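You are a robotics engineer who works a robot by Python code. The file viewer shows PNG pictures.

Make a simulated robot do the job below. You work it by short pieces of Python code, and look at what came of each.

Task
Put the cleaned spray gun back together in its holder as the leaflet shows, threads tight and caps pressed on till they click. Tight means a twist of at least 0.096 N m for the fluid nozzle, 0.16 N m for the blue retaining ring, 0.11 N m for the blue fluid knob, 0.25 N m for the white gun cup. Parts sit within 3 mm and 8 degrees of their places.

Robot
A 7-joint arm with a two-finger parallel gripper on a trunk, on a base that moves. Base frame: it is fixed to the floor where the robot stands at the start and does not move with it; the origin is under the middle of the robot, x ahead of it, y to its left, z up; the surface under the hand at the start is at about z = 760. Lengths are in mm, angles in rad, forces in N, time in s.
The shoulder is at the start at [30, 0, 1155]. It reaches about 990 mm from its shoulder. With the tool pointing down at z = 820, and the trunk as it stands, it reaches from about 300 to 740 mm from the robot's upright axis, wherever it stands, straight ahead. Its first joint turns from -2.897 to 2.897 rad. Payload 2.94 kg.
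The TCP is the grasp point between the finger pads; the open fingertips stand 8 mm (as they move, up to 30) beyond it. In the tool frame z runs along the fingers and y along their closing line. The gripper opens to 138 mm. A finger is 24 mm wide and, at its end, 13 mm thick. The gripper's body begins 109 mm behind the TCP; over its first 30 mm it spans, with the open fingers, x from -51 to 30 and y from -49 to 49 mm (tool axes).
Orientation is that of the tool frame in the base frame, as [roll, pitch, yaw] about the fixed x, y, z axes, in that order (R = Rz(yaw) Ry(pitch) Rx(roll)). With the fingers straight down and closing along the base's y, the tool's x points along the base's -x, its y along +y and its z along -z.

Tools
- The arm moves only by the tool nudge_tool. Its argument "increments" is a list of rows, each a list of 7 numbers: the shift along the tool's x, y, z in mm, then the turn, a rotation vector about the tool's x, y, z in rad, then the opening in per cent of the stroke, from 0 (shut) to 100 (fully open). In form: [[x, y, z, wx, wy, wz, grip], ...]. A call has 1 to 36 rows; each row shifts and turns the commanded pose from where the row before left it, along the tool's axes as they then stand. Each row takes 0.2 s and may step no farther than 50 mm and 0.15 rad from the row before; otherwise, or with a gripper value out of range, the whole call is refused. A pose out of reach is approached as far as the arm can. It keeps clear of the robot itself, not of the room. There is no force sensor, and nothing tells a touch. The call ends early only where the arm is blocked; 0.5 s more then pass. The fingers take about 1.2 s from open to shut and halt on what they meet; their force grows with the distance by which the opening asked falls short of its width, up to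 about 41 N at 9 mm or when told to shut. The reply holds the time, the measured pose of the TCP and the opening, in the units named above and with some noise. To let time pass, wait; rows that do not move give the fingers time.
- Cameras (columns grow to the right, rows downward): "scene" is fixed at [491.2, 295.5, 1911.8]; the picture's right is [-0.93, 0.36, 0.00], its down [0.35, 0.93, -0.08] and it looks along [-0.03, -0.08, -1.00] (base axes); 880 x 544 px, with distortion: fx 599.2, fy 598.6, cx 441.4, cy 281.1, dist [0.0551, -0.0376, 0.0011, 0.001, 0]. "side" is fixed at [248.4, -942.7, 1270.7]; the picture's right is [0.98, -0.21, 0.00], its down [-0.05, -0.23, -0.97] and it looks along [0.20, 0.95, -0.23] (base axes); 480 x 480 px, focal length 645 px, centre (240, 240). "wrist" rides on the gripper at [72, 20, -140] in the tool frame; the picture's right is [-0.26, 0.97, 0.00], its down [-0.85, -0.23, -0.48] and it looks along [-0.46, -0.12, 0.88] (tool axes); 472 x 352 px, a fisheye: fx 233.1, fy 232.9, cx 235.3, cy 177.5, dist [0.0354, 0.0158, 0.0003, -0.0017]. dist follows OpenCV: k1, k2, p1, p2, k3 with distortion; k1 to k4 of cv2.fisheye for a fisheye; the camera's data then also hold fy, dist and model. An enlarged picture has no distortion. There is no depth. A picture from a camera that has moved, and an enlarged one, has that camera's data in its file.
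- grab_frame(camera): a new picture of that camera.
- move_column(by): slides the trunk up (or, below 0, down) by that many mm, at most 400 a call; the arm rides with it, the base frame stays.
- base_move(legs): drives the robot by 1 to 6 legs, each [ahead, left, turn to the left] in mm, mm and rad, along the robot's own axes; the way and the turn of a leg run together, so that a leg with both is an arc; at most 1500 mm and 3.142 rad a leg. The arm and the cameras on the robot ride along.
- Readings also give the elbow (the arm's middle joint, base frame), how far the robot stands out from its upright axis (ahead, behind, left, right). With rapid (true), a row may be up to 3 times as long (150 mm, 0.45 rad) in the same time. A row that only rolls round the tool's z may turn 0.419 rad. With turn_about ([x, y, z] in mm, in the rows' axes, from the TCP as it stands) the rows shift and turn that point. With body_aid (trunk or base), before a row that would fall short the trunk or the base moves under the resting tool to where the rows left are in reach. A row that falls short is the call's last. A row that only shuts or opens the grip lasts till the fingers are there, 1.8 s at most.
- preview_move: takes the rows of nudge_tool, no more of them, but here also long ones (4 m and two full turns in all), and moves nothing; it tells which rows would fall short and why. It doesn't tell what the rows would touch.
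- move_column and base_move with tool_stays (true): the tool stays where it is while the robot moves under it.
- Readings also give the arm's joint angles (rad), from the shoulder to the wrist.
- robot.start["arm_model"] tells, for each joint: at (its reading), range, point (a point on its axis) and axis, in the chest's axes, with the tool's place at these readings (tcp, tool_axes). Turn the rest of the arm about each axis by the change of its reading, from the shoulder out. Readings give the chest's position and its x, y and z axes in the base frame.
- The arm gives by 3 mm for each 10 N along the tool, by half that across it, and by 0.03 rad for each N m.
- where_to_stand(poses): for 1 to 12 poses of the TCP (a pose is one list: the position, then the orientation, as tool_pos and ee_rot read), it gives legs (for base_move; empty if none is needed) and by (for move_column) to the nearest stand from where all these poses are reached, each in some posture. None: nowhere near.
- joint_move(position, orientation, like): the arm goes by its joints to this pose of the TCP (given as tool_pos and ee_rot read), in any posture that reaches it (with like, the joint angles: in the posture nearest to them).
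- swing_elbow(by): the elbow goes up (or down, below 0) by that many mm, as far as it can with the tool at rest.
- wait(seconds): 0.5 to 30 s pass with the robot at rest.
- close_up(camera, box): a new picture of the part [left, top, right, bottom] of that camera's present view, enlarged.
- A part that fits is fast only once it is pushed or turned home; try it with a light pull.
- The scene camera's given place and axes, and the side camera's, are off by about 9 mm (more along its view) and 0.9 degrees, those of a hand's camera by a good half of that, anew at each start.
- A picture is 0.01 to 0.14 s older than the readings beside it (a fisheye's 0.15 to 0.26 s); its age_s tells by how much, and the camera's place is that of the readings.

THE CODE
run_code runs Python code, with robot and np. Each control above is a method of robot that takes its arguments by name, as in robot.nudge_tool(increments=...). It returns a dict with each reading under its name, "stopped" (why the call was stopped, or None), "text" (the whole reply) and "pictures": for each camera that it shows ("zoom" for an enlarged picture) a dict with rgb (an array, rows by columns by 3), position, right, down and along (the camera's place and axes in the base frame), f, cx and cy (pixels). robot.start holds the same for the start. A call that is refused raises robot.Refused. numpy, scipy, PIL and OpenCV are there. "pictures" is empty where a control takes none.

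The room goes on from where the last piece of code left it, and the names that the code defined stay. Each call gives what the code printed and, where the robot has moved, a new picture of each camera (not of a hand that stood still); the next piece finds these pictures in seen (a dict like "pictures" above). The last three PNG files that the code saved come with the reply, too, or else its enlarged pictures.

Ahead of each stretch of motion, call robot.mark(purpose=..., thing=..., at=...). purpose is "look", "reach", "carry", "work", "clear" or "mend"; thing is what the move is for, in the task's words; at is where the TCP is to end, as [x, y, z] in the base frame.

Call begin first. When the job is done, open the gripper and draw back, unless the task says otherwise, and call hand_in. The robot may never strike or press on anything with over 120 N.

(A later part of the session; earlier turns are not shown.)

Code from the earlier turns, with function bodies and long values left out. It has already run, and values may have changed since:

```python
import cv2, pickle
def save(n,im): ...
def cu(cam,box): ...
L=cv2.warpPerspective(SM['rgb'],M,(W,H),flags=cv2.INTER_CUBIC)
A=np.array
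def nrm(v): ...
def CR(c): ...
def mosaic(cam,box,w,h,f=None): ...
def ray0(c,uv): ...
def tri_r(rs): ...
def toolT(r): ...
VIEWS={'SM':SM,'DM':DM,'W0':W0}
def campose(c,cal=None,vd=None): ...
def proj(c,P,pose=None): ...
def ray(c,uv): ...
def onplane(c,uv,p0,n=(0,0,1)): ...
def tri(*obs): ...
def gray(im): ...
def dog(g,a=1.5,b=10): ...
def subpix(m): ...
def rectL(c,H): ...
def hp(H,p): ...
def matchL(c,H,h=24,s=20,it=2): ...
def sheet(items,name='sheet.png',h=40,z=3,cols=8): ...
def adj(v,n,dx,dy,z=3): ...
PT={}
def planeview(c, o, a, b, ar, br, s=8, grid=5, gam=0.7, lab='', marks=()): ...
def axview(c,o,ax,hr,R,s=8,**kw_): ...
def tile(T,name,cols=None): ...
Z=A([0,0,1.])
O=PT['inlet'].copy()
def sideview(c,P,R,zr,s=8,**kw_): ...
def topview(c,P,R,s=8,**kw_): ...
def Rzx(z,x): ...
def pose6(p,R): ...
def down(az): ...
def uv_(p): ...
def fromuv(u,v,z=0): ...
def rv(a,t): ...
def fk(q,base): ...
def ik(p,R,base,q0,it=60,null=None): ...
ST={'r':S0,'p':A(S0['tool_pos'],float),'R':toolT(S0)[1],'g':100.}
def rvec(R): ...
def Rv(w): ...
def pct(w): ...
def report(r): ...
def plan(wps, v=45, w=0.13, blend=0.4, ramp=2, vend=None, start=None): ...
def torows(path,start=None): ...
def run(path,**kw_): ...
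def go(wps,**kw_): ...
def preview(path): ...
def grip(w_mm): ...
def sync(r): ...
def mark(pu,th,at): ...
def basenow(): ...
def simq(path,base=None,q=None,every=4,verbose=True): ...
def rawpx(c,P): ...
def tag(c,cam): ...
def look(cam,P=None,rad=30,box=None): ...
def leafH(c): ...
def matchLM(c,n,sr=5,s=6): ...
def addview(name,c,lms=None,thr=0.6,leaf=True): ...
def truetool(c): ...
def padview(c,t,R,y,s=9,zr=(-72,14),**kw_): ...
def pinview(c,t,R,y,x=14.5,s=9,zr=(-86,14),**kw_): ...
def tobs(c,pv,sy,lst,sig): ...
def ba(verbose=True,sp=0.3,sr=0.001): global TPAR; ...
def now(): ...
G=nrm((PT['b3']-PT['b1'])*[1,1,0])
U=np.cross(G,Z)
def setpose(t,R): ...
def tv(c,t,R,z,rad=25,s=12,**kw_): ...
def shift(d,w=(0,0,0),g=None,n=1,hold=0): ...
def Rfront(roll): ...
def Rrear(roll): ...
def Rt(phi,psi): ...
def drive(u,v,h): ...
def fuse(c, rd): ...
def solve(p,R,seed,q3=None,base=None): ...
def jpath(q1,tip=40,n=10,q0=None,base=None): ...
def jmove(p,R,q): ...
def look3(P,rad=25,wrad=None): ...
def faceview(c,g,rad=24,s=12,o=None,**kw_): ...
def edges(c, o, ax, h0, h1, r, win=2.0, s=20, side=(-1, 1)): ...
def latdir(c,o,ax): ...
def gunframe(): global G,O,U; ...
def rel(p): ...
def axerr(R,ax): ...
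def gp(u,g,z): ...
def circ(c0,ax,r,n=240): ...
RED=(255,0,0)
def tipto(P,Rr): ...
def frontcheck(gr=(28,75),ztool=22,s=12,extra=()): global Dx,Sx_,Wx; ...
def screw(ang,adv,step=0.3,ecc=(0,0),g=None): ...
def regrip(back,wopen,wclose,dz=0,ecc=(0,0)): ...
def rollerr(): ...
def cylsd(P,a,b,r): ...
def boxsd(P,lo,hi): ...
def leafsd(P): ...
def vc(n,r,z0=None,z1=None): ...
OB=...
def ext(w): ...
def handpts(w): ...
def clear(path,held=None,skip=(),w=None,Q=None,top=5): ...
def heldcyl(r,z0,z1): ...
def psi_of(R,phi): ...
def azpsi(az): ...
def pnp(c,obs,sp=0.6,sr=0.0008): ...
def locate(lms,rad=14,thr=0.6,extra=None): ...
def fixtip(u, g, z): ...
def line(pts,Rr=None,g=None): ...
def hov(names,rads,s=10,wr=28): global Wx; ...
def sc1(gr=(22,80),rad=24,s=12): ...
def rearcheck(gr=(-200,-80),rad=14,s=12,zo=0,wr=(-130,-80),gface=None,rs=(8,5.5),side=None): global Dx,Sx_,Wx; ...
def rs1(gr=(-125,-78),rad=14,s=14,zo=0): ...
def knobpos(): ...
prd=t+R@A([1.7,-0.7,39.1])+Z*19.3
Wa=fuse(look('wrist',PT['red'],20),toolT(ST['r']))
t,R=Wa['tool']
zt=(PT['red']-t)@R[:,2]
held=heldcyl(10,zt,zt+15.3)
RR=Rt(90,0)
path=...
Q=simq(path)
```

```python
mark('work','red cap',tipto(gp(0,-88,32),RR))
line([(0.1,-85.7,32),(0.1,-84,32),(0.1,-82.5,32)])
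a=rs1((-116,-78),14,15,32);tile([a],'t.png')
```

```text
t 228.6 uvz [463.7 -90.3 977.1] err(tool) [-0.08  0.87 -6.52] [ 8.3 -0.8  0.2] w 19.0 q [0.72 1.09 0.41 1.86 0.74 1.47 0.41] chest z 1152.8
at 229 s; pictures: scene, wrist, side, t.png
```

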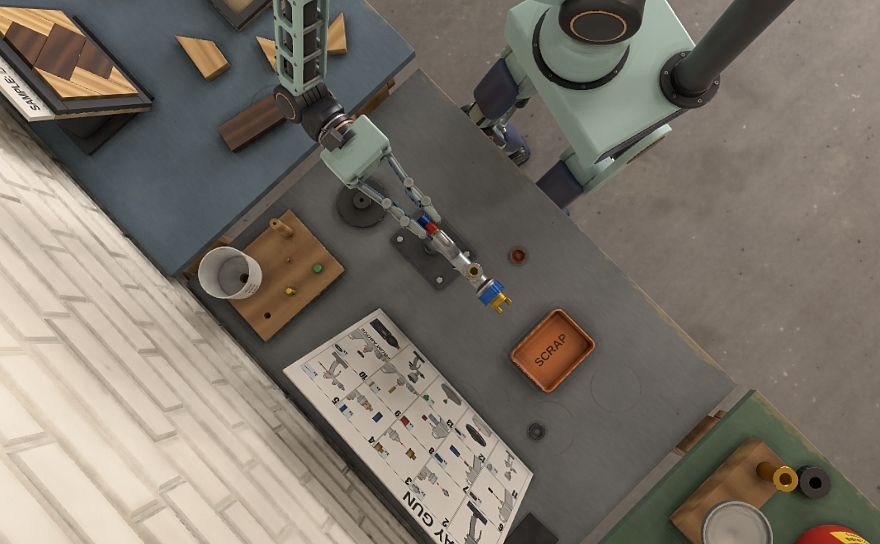

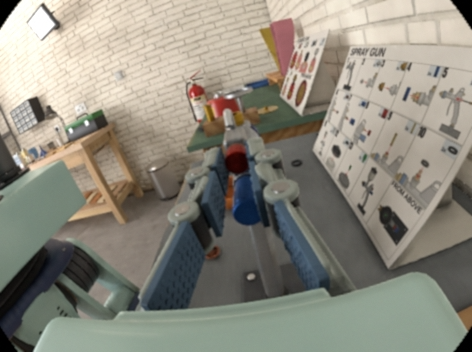

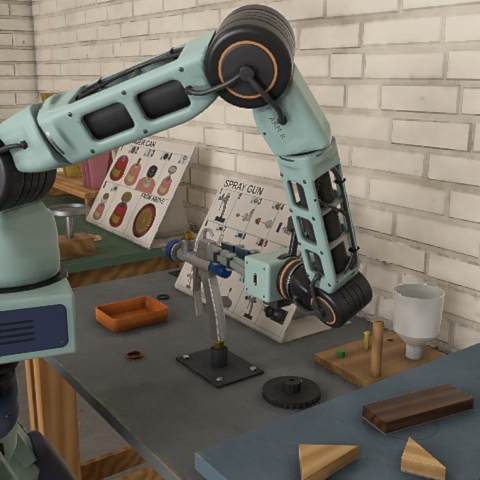

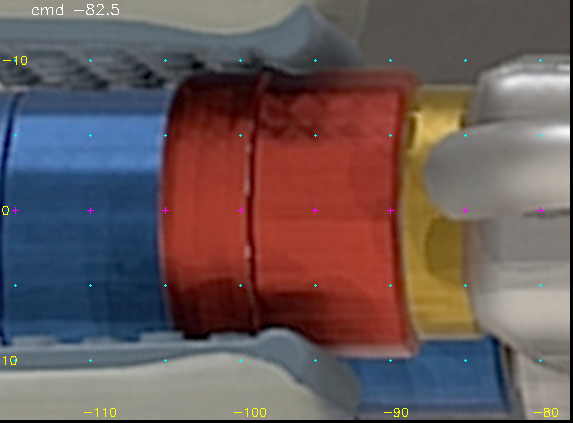

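```python
line([(0.1,-85.5,32),(0.1,-88.3,32),(0.1,-90,32),(0.1,-91.1,32)])
a=rs1((-116,-78),14,15,32)
Lc=cv2.resize(L[760:1180,1650:2450],None,fx=1.5,fy=1.5,interpolation=cv2.INTER_CUBIC)
tile([a,Lc],'t.png')
```

```text
t 229.5 uvz [463.7 -90.3 977.1] err(tool) [-0.08  0.87  2.08] [ 3.3 -3.4  1.8] w 19.0 q [0.72 1.09 0.41 1.86 0.74 1.47 0.41] chest z 1154.2
at 230 s; pictures: scene, wrist, side, t.png
```

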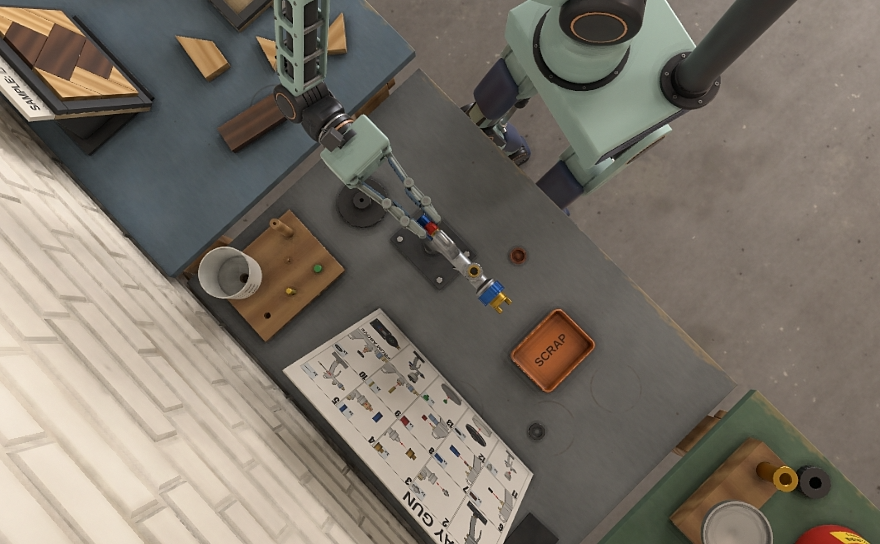

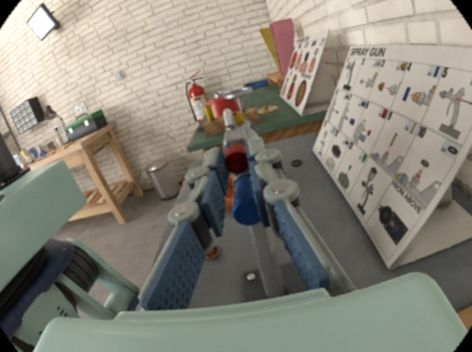

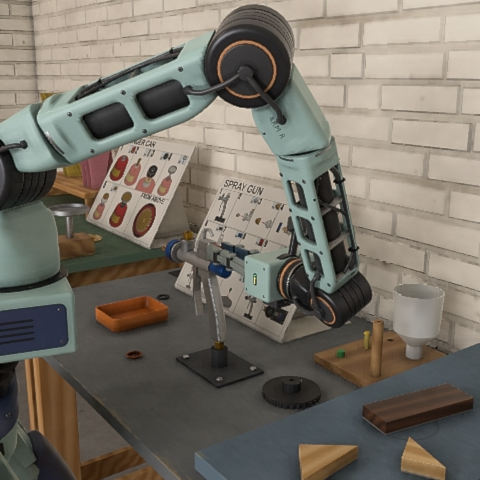

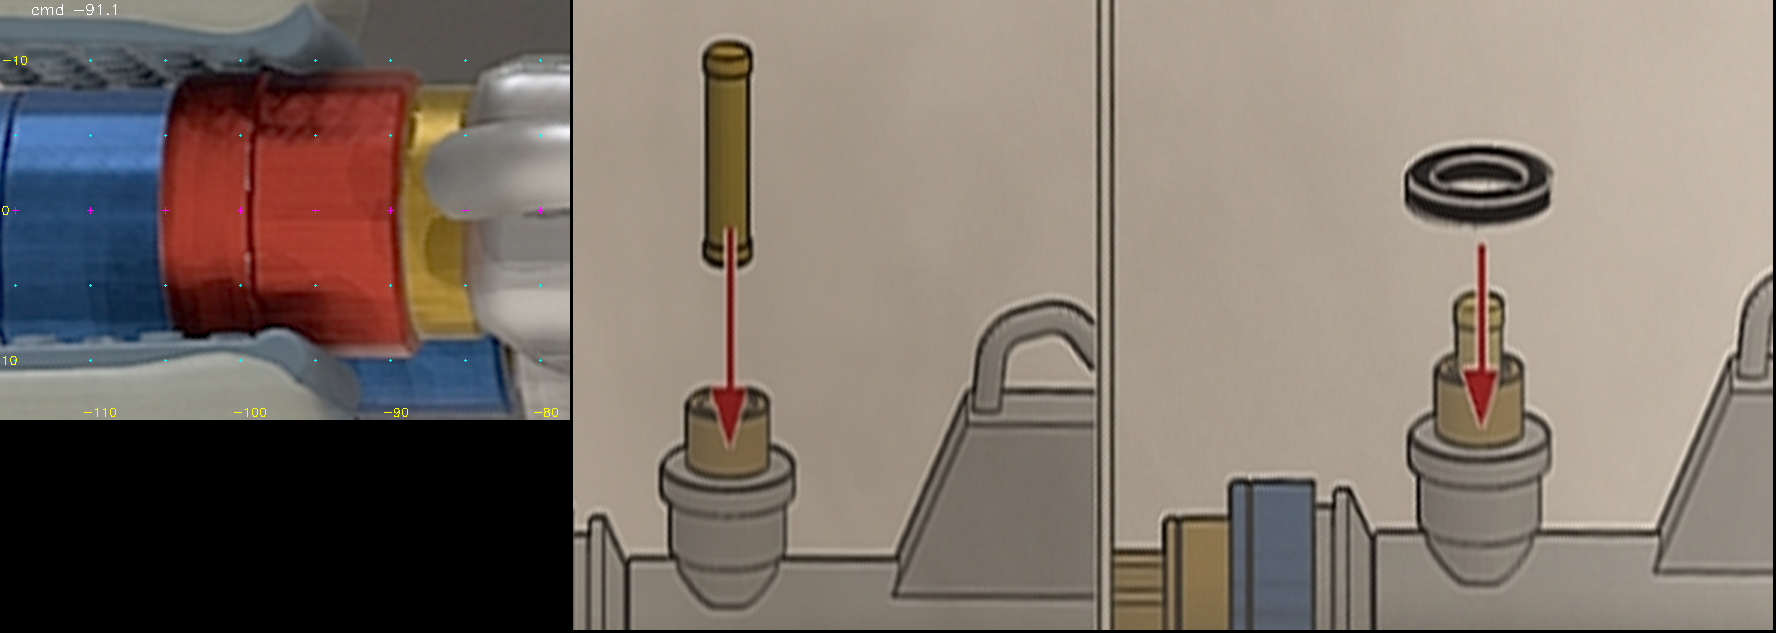

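```python
OB['stud']=lambda P:cylsd(P,gp(0,-104,32),gp(0,-85,32),9.6)
pf=PT['filt']+Z*(29.8-12)
for psi in np.arange(-1.8,0.7,0.3):
    print('%.1f'%psi,end=' ');clear(plan([(pf,Rt(0,psi))],start=(pf+Z*120,Rt(0,psi),pct(22)),v=10),skip=('filt','board','table'),top=3)
```

```text
-1.8 clearance [((7.7, 12), 'cup'), ((44.2, 13), 'green'), ((72.2, 10), 'leaflet')] rows 14
-1.5 clearance [((9.2, 13), 'cup'), ((46.4, 13), 'green'), ((70.8, 8), 'post')] rows 14
-1.2 clearance [((15.4, 13), 'cup'), ((42.2, 13), 'green'), ((69.6, 13), 'post')] rows 14
-0.9 clearance [((24.7, 13), 'cup'), ((35.2, 13), 'green'), ((64.8, 13), 'leaflet')] rows 14
-0.6 clearance [((30.6, 13), 'cup'), ((31.0, 13), 'green'), ((38.8, 13), 'leaflet')] rows 14
-0.3 clearance [((27.7, 13), 'leaflet'), ((28.6, 2), 'cup'), ((30.8, 13), 'green')] rows 14
0.0 clearance [((19.5, 12), 'cup'), ((33.3, 13), 'green'), ((35.5, 13), 'leaflet')] rows 14
0.3 clearance [((11.6, 12), 'cup'), ((31.2, 13), 'green'), ((40.1, 10), 'leaflet')] rows 14
0.6 clearance [((7.7, 12), 'cup'), ((30.7, 13), 'green'), ((52.8, 5), 'leaflet')] rows 14
at 230 s; pictures: none, as the robot has not moved
```

```python
PSF=-0.5
st=(ST['p'],ST['R'],pct(30))
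path=plan([(gp(0,-162,33),Rt(90,0),None,18),(fromuv(580,-175,980),Rt(45,-0.25),pct(24)),(pf+Z*100-U*10,Rt(4,PSF)),(pf+Z*34,Rt(0,PSF),None,22),(pf+Z*22,Rt(0,PSF),None,6)],w=0.145,start=st)
Q=simq(path,every=6);clear(path[3:],Q=Q[3:],top=7)
if 'every row' in preview(path)['text']:
    mark('clear','red cap',gp(0,-162,33));grip(30);mark('reach','filter',pf);run(path)
```

```text
0 [462.8 -98.4 977.3] [0.73 1.1  0.4  1.84 0.73 1.49 0.42] elbow [ 299.7 -372.7 1288.9] 
6 [ 544.1 -161.   979.3] [0.58 0.87 0.35 1.63 0.59 1.34 0.54] elbow [ 308.7 -311.9 1362.6] 
12 [ 681.7 -185.2  934.9] [0.07 0.85 0.13 1.31 0.11 1.04 0.84] elbow [ 379.2 -188.2 1366.3] 
18 [ 714.9 -187.5  848.9] [-0.09  1.03  0.03  1.21 -0.03  0.9   0.95] elbow [ 421.2 -151.6 1310.8] 
19 [ 714.9 -187.5  846.9] [-0.09  1.03  0.03  1.21 -0.03  0.9   0.95] elbow [ 421.7 -151.7 1309.6] 
clearance [((12.1, 16), 'filt'), ((17.5, 0), 'needle'), ((31.2, 14), 'cup'), ((34.5, 0), 'stud'), ((39.1, 16), 'leaflet'), ((41.9, 16), 'board'), ((41.9, 16), 'green')] rows 17
20 rows; every row is in reach
t 230.2 uvz [463.3 -93.3 978.7] err(tool) [ 1.52  0.46 -0.9 ] [ 2.3 -3.5  1.5] w 30.1 q [0.72 1.09 0.41 1.86 0.74 1.48 0.42] chest z 1152.6 
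t 234.7 uvz [ 715.3 -188.6  846.7] err(tool) [-1.15 -0.17  0.18] [-1.6 -3.  -3.7] w 24.5 q [-0.1   1.03  0.01  1.21 -0.01  0.9   0.94] chest z 1152.6
at 235 s; pictures: scene, wrist, side
```

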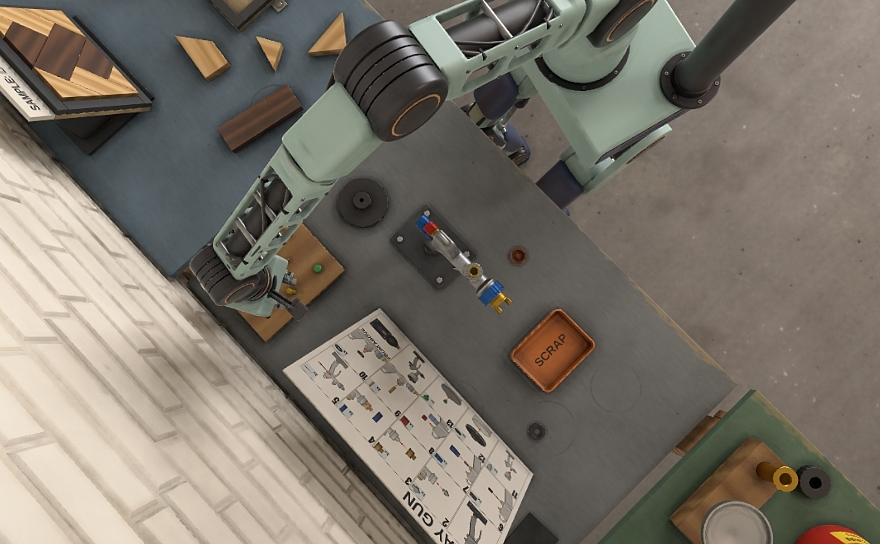

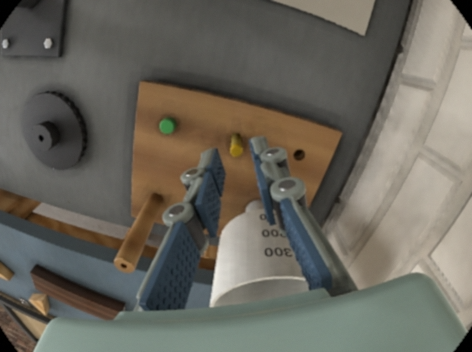

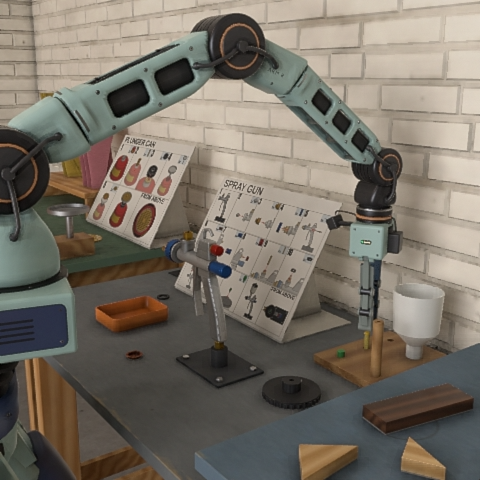

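```python
Wx,t,R=locate(['green','filt'],16,thr=0.5)
zt=(PT['filt']-t)@R[:,2];print(zt)
Dx=look('side',A([gp(0,-125,0),gp(0,-85,35)]),18)
tile([tv(Wx,t,R,zt,16,s=12),sideview(Dx,gp(0,-100,15),36,(-40,35),s=6,grid=0)],'t.png')
```

```text
['green', 'filt']
vd [-0.8  -0.28  0.33 -0.02  0.1  -0.07] res [1.6 1.3]
true-cmd [-0.07  0.13 -0.6 ] [-2.7 -1.7 -3. ]
40.40070120905325
at 235 s; pictures: t.png
```

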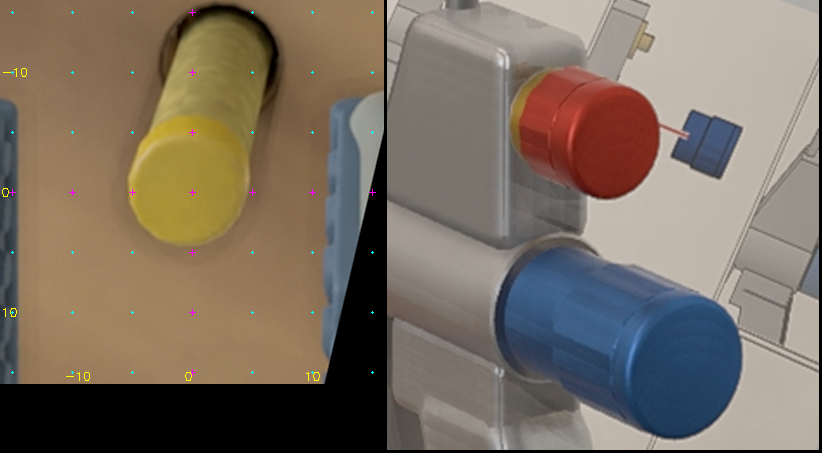

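```python
setpose(t,R)
pf=t+R@A([0.4,-0.35,40.4])+Z*18.3
go([(pf,Rt(0,PSF),pct(17))],v=7)
grip(4.5)
Wa=fuse(look('wrist',PT['filt'],20),toolT(ST['r']));t,R=Wa['tool'];zt=(PT['filt']-t)@R[:,2];print(zt)
tile([tv(Wa,t,R,zt,16,s=12)],'t.png')
setpose(t,R);TIP=A([0,0,zt+46]);del OB['filt'];held=heldcyl(5,zt,zt+46)
RR=Rt(0,0);ZI=45.7
path=plan([(ST['p']+Z*45,None,None,15),(fromuv(660,-140,985),Rt(0,-0.4)),(fromuv(500,10,1100),Rt(0,-0.05)),(tipto(gp(0,0,ZI+18),RR),RR,None,18),(tipto(gp(0,0,ZI+6),RR),RR,None,5)],w=0.145)
Q=simq(path,every=6);clear(path[3:],held=held,w=10,Q=Q[3:],top=7)
if 'every row' in preview(path)['text']: mark('carry','filter',tipto(gp(0,0,ZI-30),RR));run(path)
```

```text
t 236.5 uvz [ 715.9 -187.8  824. ] err(tool) [-1.02  0.77  1.38] [ 0.6 -1.  -3.7] w 16.7 q [-0.1   1.07  0.01  1.2  -0.01  0.87  0.94] chest z 1152.6 
t 237.1 uvz [ 715.9 -187.8  824.1] err(tool) [-1.02  0.77  1.28] [ 0.6 -1.  -3.7] w 10.2 q [-0.1   1.07  0.01  1.2  -0.01  0.87  0.94] chest z 1152.6 
17.565654854328393
0 [ 715.1 -187.9  829.6] [-0.1   1.06  0.01  1.21 -0.01  0.88  0.94] elbow [ 426.5 -150.5 1299. ] 
6 [ 659.1 -138.7  976.7] [-0.19  0.67 -0.02  1.48  0.01  0.99  1.11] elbow [ 349.1 -118.3 1413.4] 
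12 [ 498.2    9.7 1092.4] [-0.53  0.16 -0.01  1.91  0.    1.07  1.8 ] elbow [ 187.2  -79.4 1502.3] 
18 [ 462.7   32.5 1060.4] [-0.59  0.14  0.02  2.04 -0.    0.96  1.94] elbow [ 176.3  -76.9 1504.7] 
clearance [((5.7, 15), 'inlettop'), ((19.7, 15), 'inlet'), ((33.7, 15), 'head'), ((35.3, 15), 'front'), ((36.5, 0), 'cup'), ((37.1, 0), 'board'), ((38.7, 15), 'barrel')] rows 16
19 rows; every row is in reach
t 241.3 uvz [ 463.4   35.5 1061.1] err(tool) [ 3.    0.68 -0.65] [ 3.6 -3.   1.3] w 10.2 q [-0.57  0.14  0.04  2.03 -0.01  0.97  1.95] chest z 1152.6
at 241 s; pictures: scene, wrist, side, t.png
```

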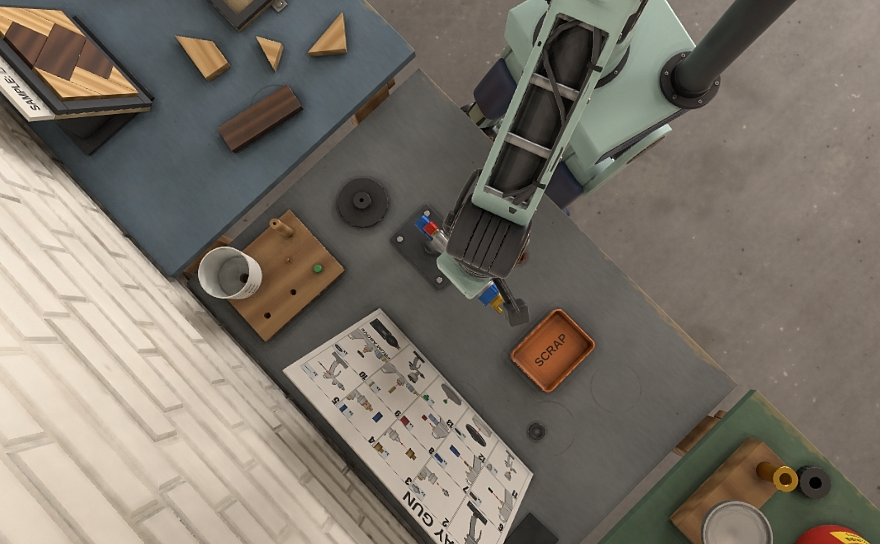

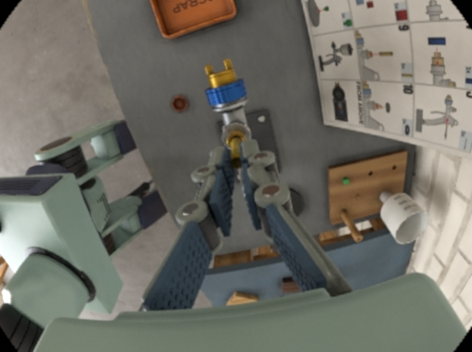

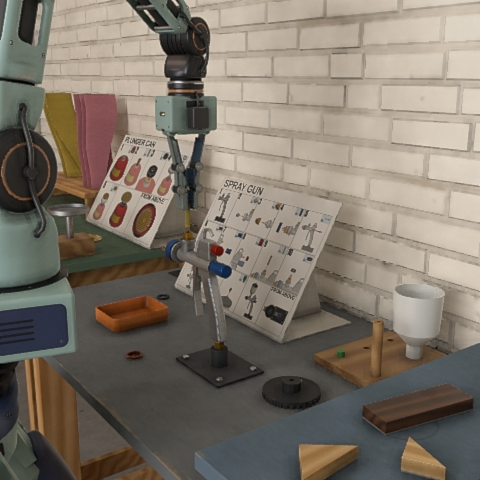

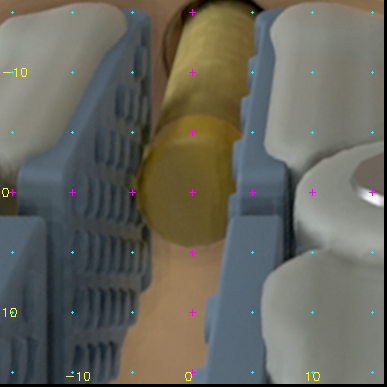

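```python
def topcheck(zr,rad=16,s=10,zface=None,rs=(9,6),wrad=None,extra=()):
    global Dx,Wx
    Ps=A([O+Z*zr[0],O+Z*zr[1]]);zface=ZI if zface is None else zface
    Dx=look('side',Ps,rad+4);Wx=fuse(look('wrist',Ps,(wrad or rad)+6),toolT(ST['r']));t,R=Wx['tool']
    bd=nrm(np.cross(O-campose(Dx)[0],Z));bw=nrm(np.cross(O-campose(Wx)[0],Z))
    T=[planeview(Dx,O,bd,-Z,(-rad,rad),(-zr[1],-zr[0]),s,lab='side'),planeview(Wx,O,bw,-Z,(-rad,rad),(-zr[1],-zr[0]),s,lab='wrist'),planeview(Wx,O+Z*zface,U,-G,(-rad,rad),(-rad,rad),s*1.3,marks=[(circ(O+Z*zface,Z,x),RED) for x in rs]+list(extra),lab='wrist U,-G')]
    tile(T,'t.png');z=R[:,2]
    print('tip by readings',rel(t+R@TIP),'cmd',rel(ST['p']+ST['R']@TIP),'tilt',(A([z@U,z@G])*1e3).round(1),'side dir',A([bd@U,bd@G]).round(2),'wrist dir',A([bw@U,bw@G]).round(2));return t,R
topcheck((30,95));
```

```text
tip by readings [-0.11  2.66 52.49] cmd [ 0.   0.  51.7] tilt [-3.1 -4.2] side dir [ 0.86 -0.52] wrist dir [-0.97  0.26]
at 241 s; pictures: t.png
```

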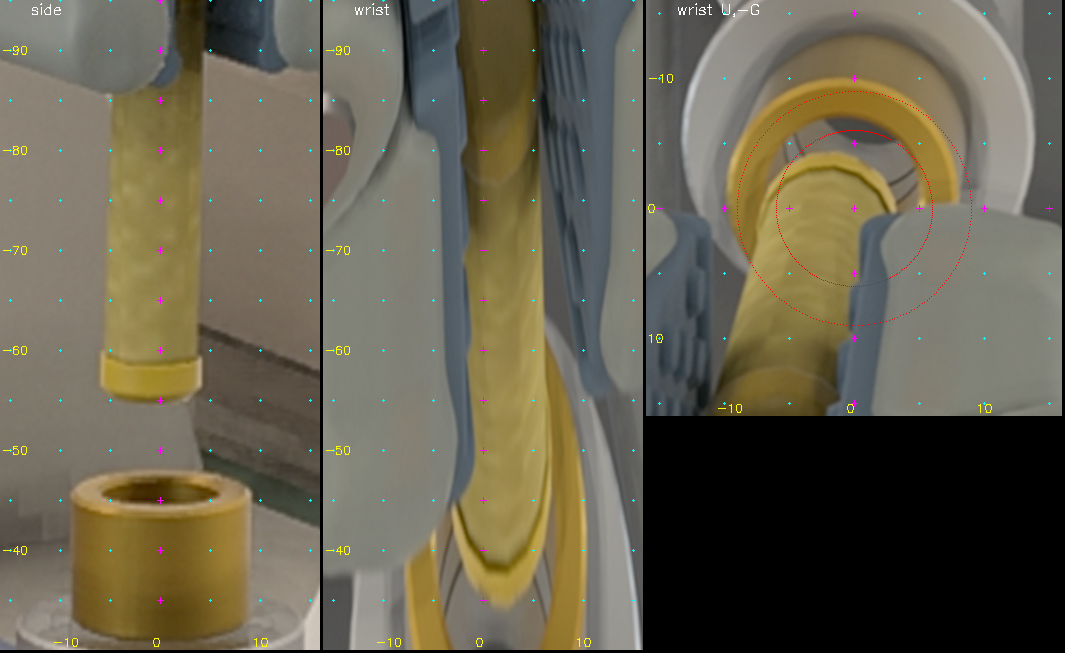

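```python
TIP=A([0,0,TIP[2]-3.5]);fixtip(-0.1,1.8,56)
line([(0,1,54),(0,0.2,51),(0,0,47.5),(0,0,43),(0,0,37),(-0.1,0,31),(-0.2,0,25.5),(-0.3,0,21),(-0.3,0,18.5),(-0.3,0,17.3)])
topcheck((28,75));
```

```text
t 243.8 uvz [ 464.3   31.9 1022.2] err(tool) [-0.53  1.86  0.35] [ 3.6 -3.   1.3] w 10.2 q [-0.57  0.2   0.04  2.09 -0.01  0.86  1.95] chest z 1152.6 
tip by readings [ 0.57 -0.59 17.23] cmd [-0.3 -0.  17.3] tilt [-3.7 -3.8] side dir [ 0.86 -0.52] wrist dir [-0.96  0.28]
at 244 s; pictures: scene, wrist, side, t.png
```

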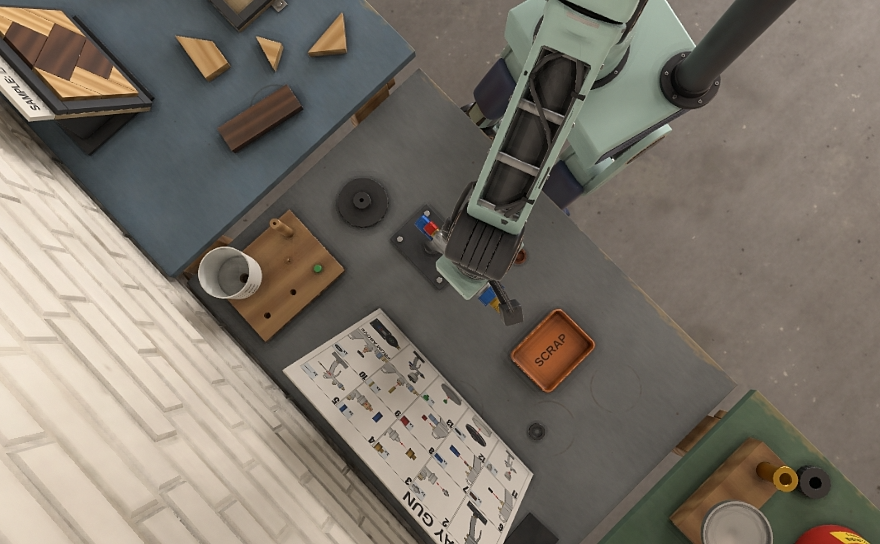

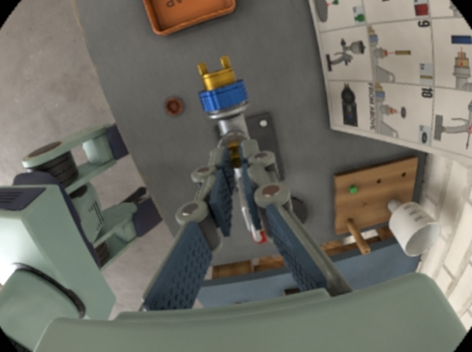

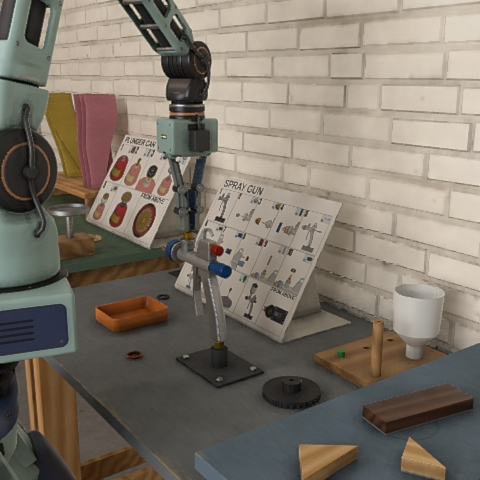

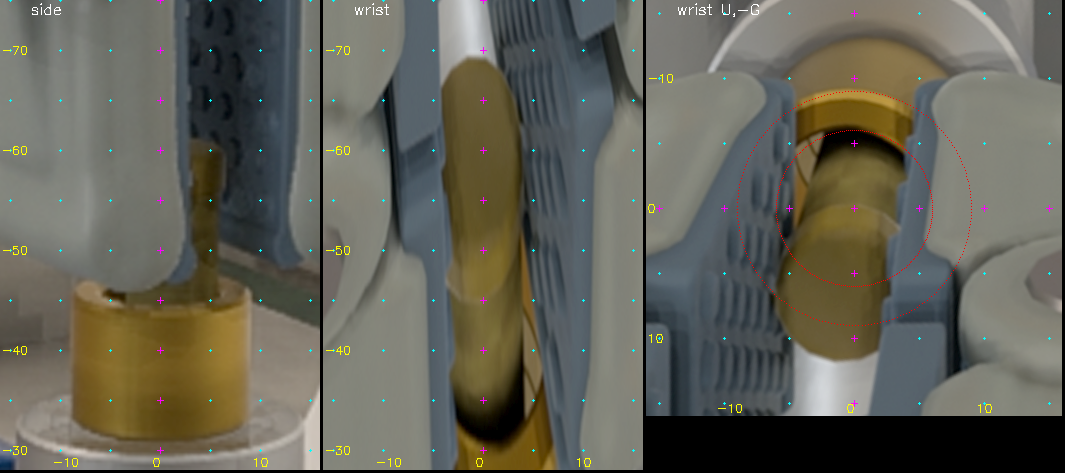

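```python
print(ST['p'],ST['g'],TIP,rel(ST['p']))
print(OB.keys())
```

```text
[ 412.081  212.257 1022.549] 3.260869565217391 [ 0.     0.    60.066] [-0.3  -0.   77.37]
dict_keys(['table', 'wall', 'blue', 'green tbl', 'leaflet', 'barrel', 'front', 'nozzle', 'head', 'hook', 'stud', 'inlet', 'inlettop', 'handle', 'trigger', 'plate', 'tray', 'board', 'gask', 'green', 'post', 'cup', 'lid', 'aircap', 'needle'])
at 244 s; pictures: none, as the robot has not moved
```

```python
t,R=topcheck((25,80),rad=18,s=9)
```

```text
tip by readings [ 0.57 -0.59 17.23] cmd [-0.3 -0.  17.3] tilt [-3.7 -3.8] side dir [ 0.86 -0.52] wrist dir [-0.96  0.28]
at 244 s; pictures: t.png
```

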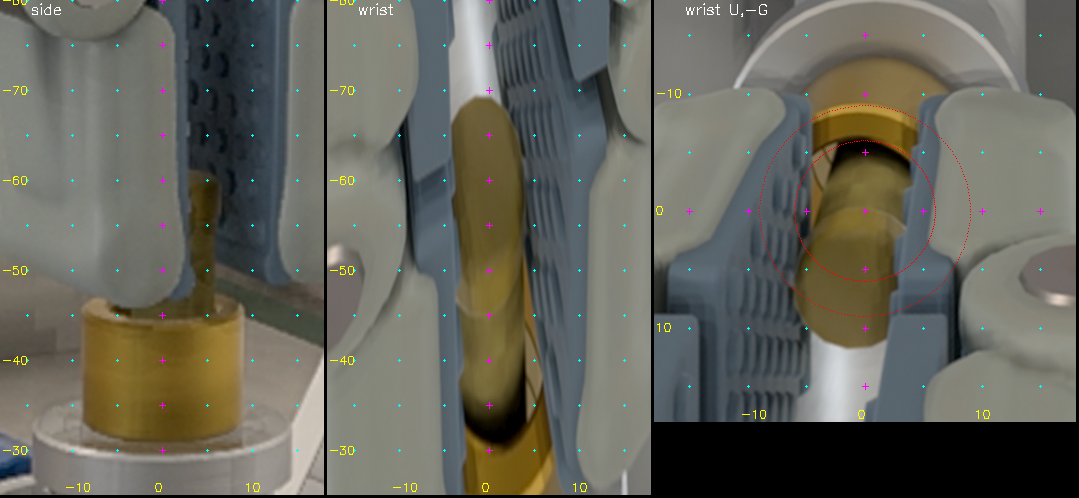

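```python
import os,glob
print(sorted(glob.glob('*.png')), os.getcwd())
S=robot.grab_frame(camera='scene')['pictures']['scene'];D=robot.grab_frame(camera='side')['pictures']['side']
save('a.png',S['rgb']);save('b.png',cv2.resize(D['rgb'],None,fx=2,fy=2))
print([k for k in VIEWS])
```

```text
['DM.png', 'L1.png', 'L2.png', 'SM.png', 'W0.png', 'sheet.png', 't.png', 't2.png', 't3.png'] /workdir/runs/start0
['SM', 'DM', 'W0', 'W1', 'W2', 'S2', 'W3', 'W4', 'W5']
at 244 s; pictures: a.png, b.png
```

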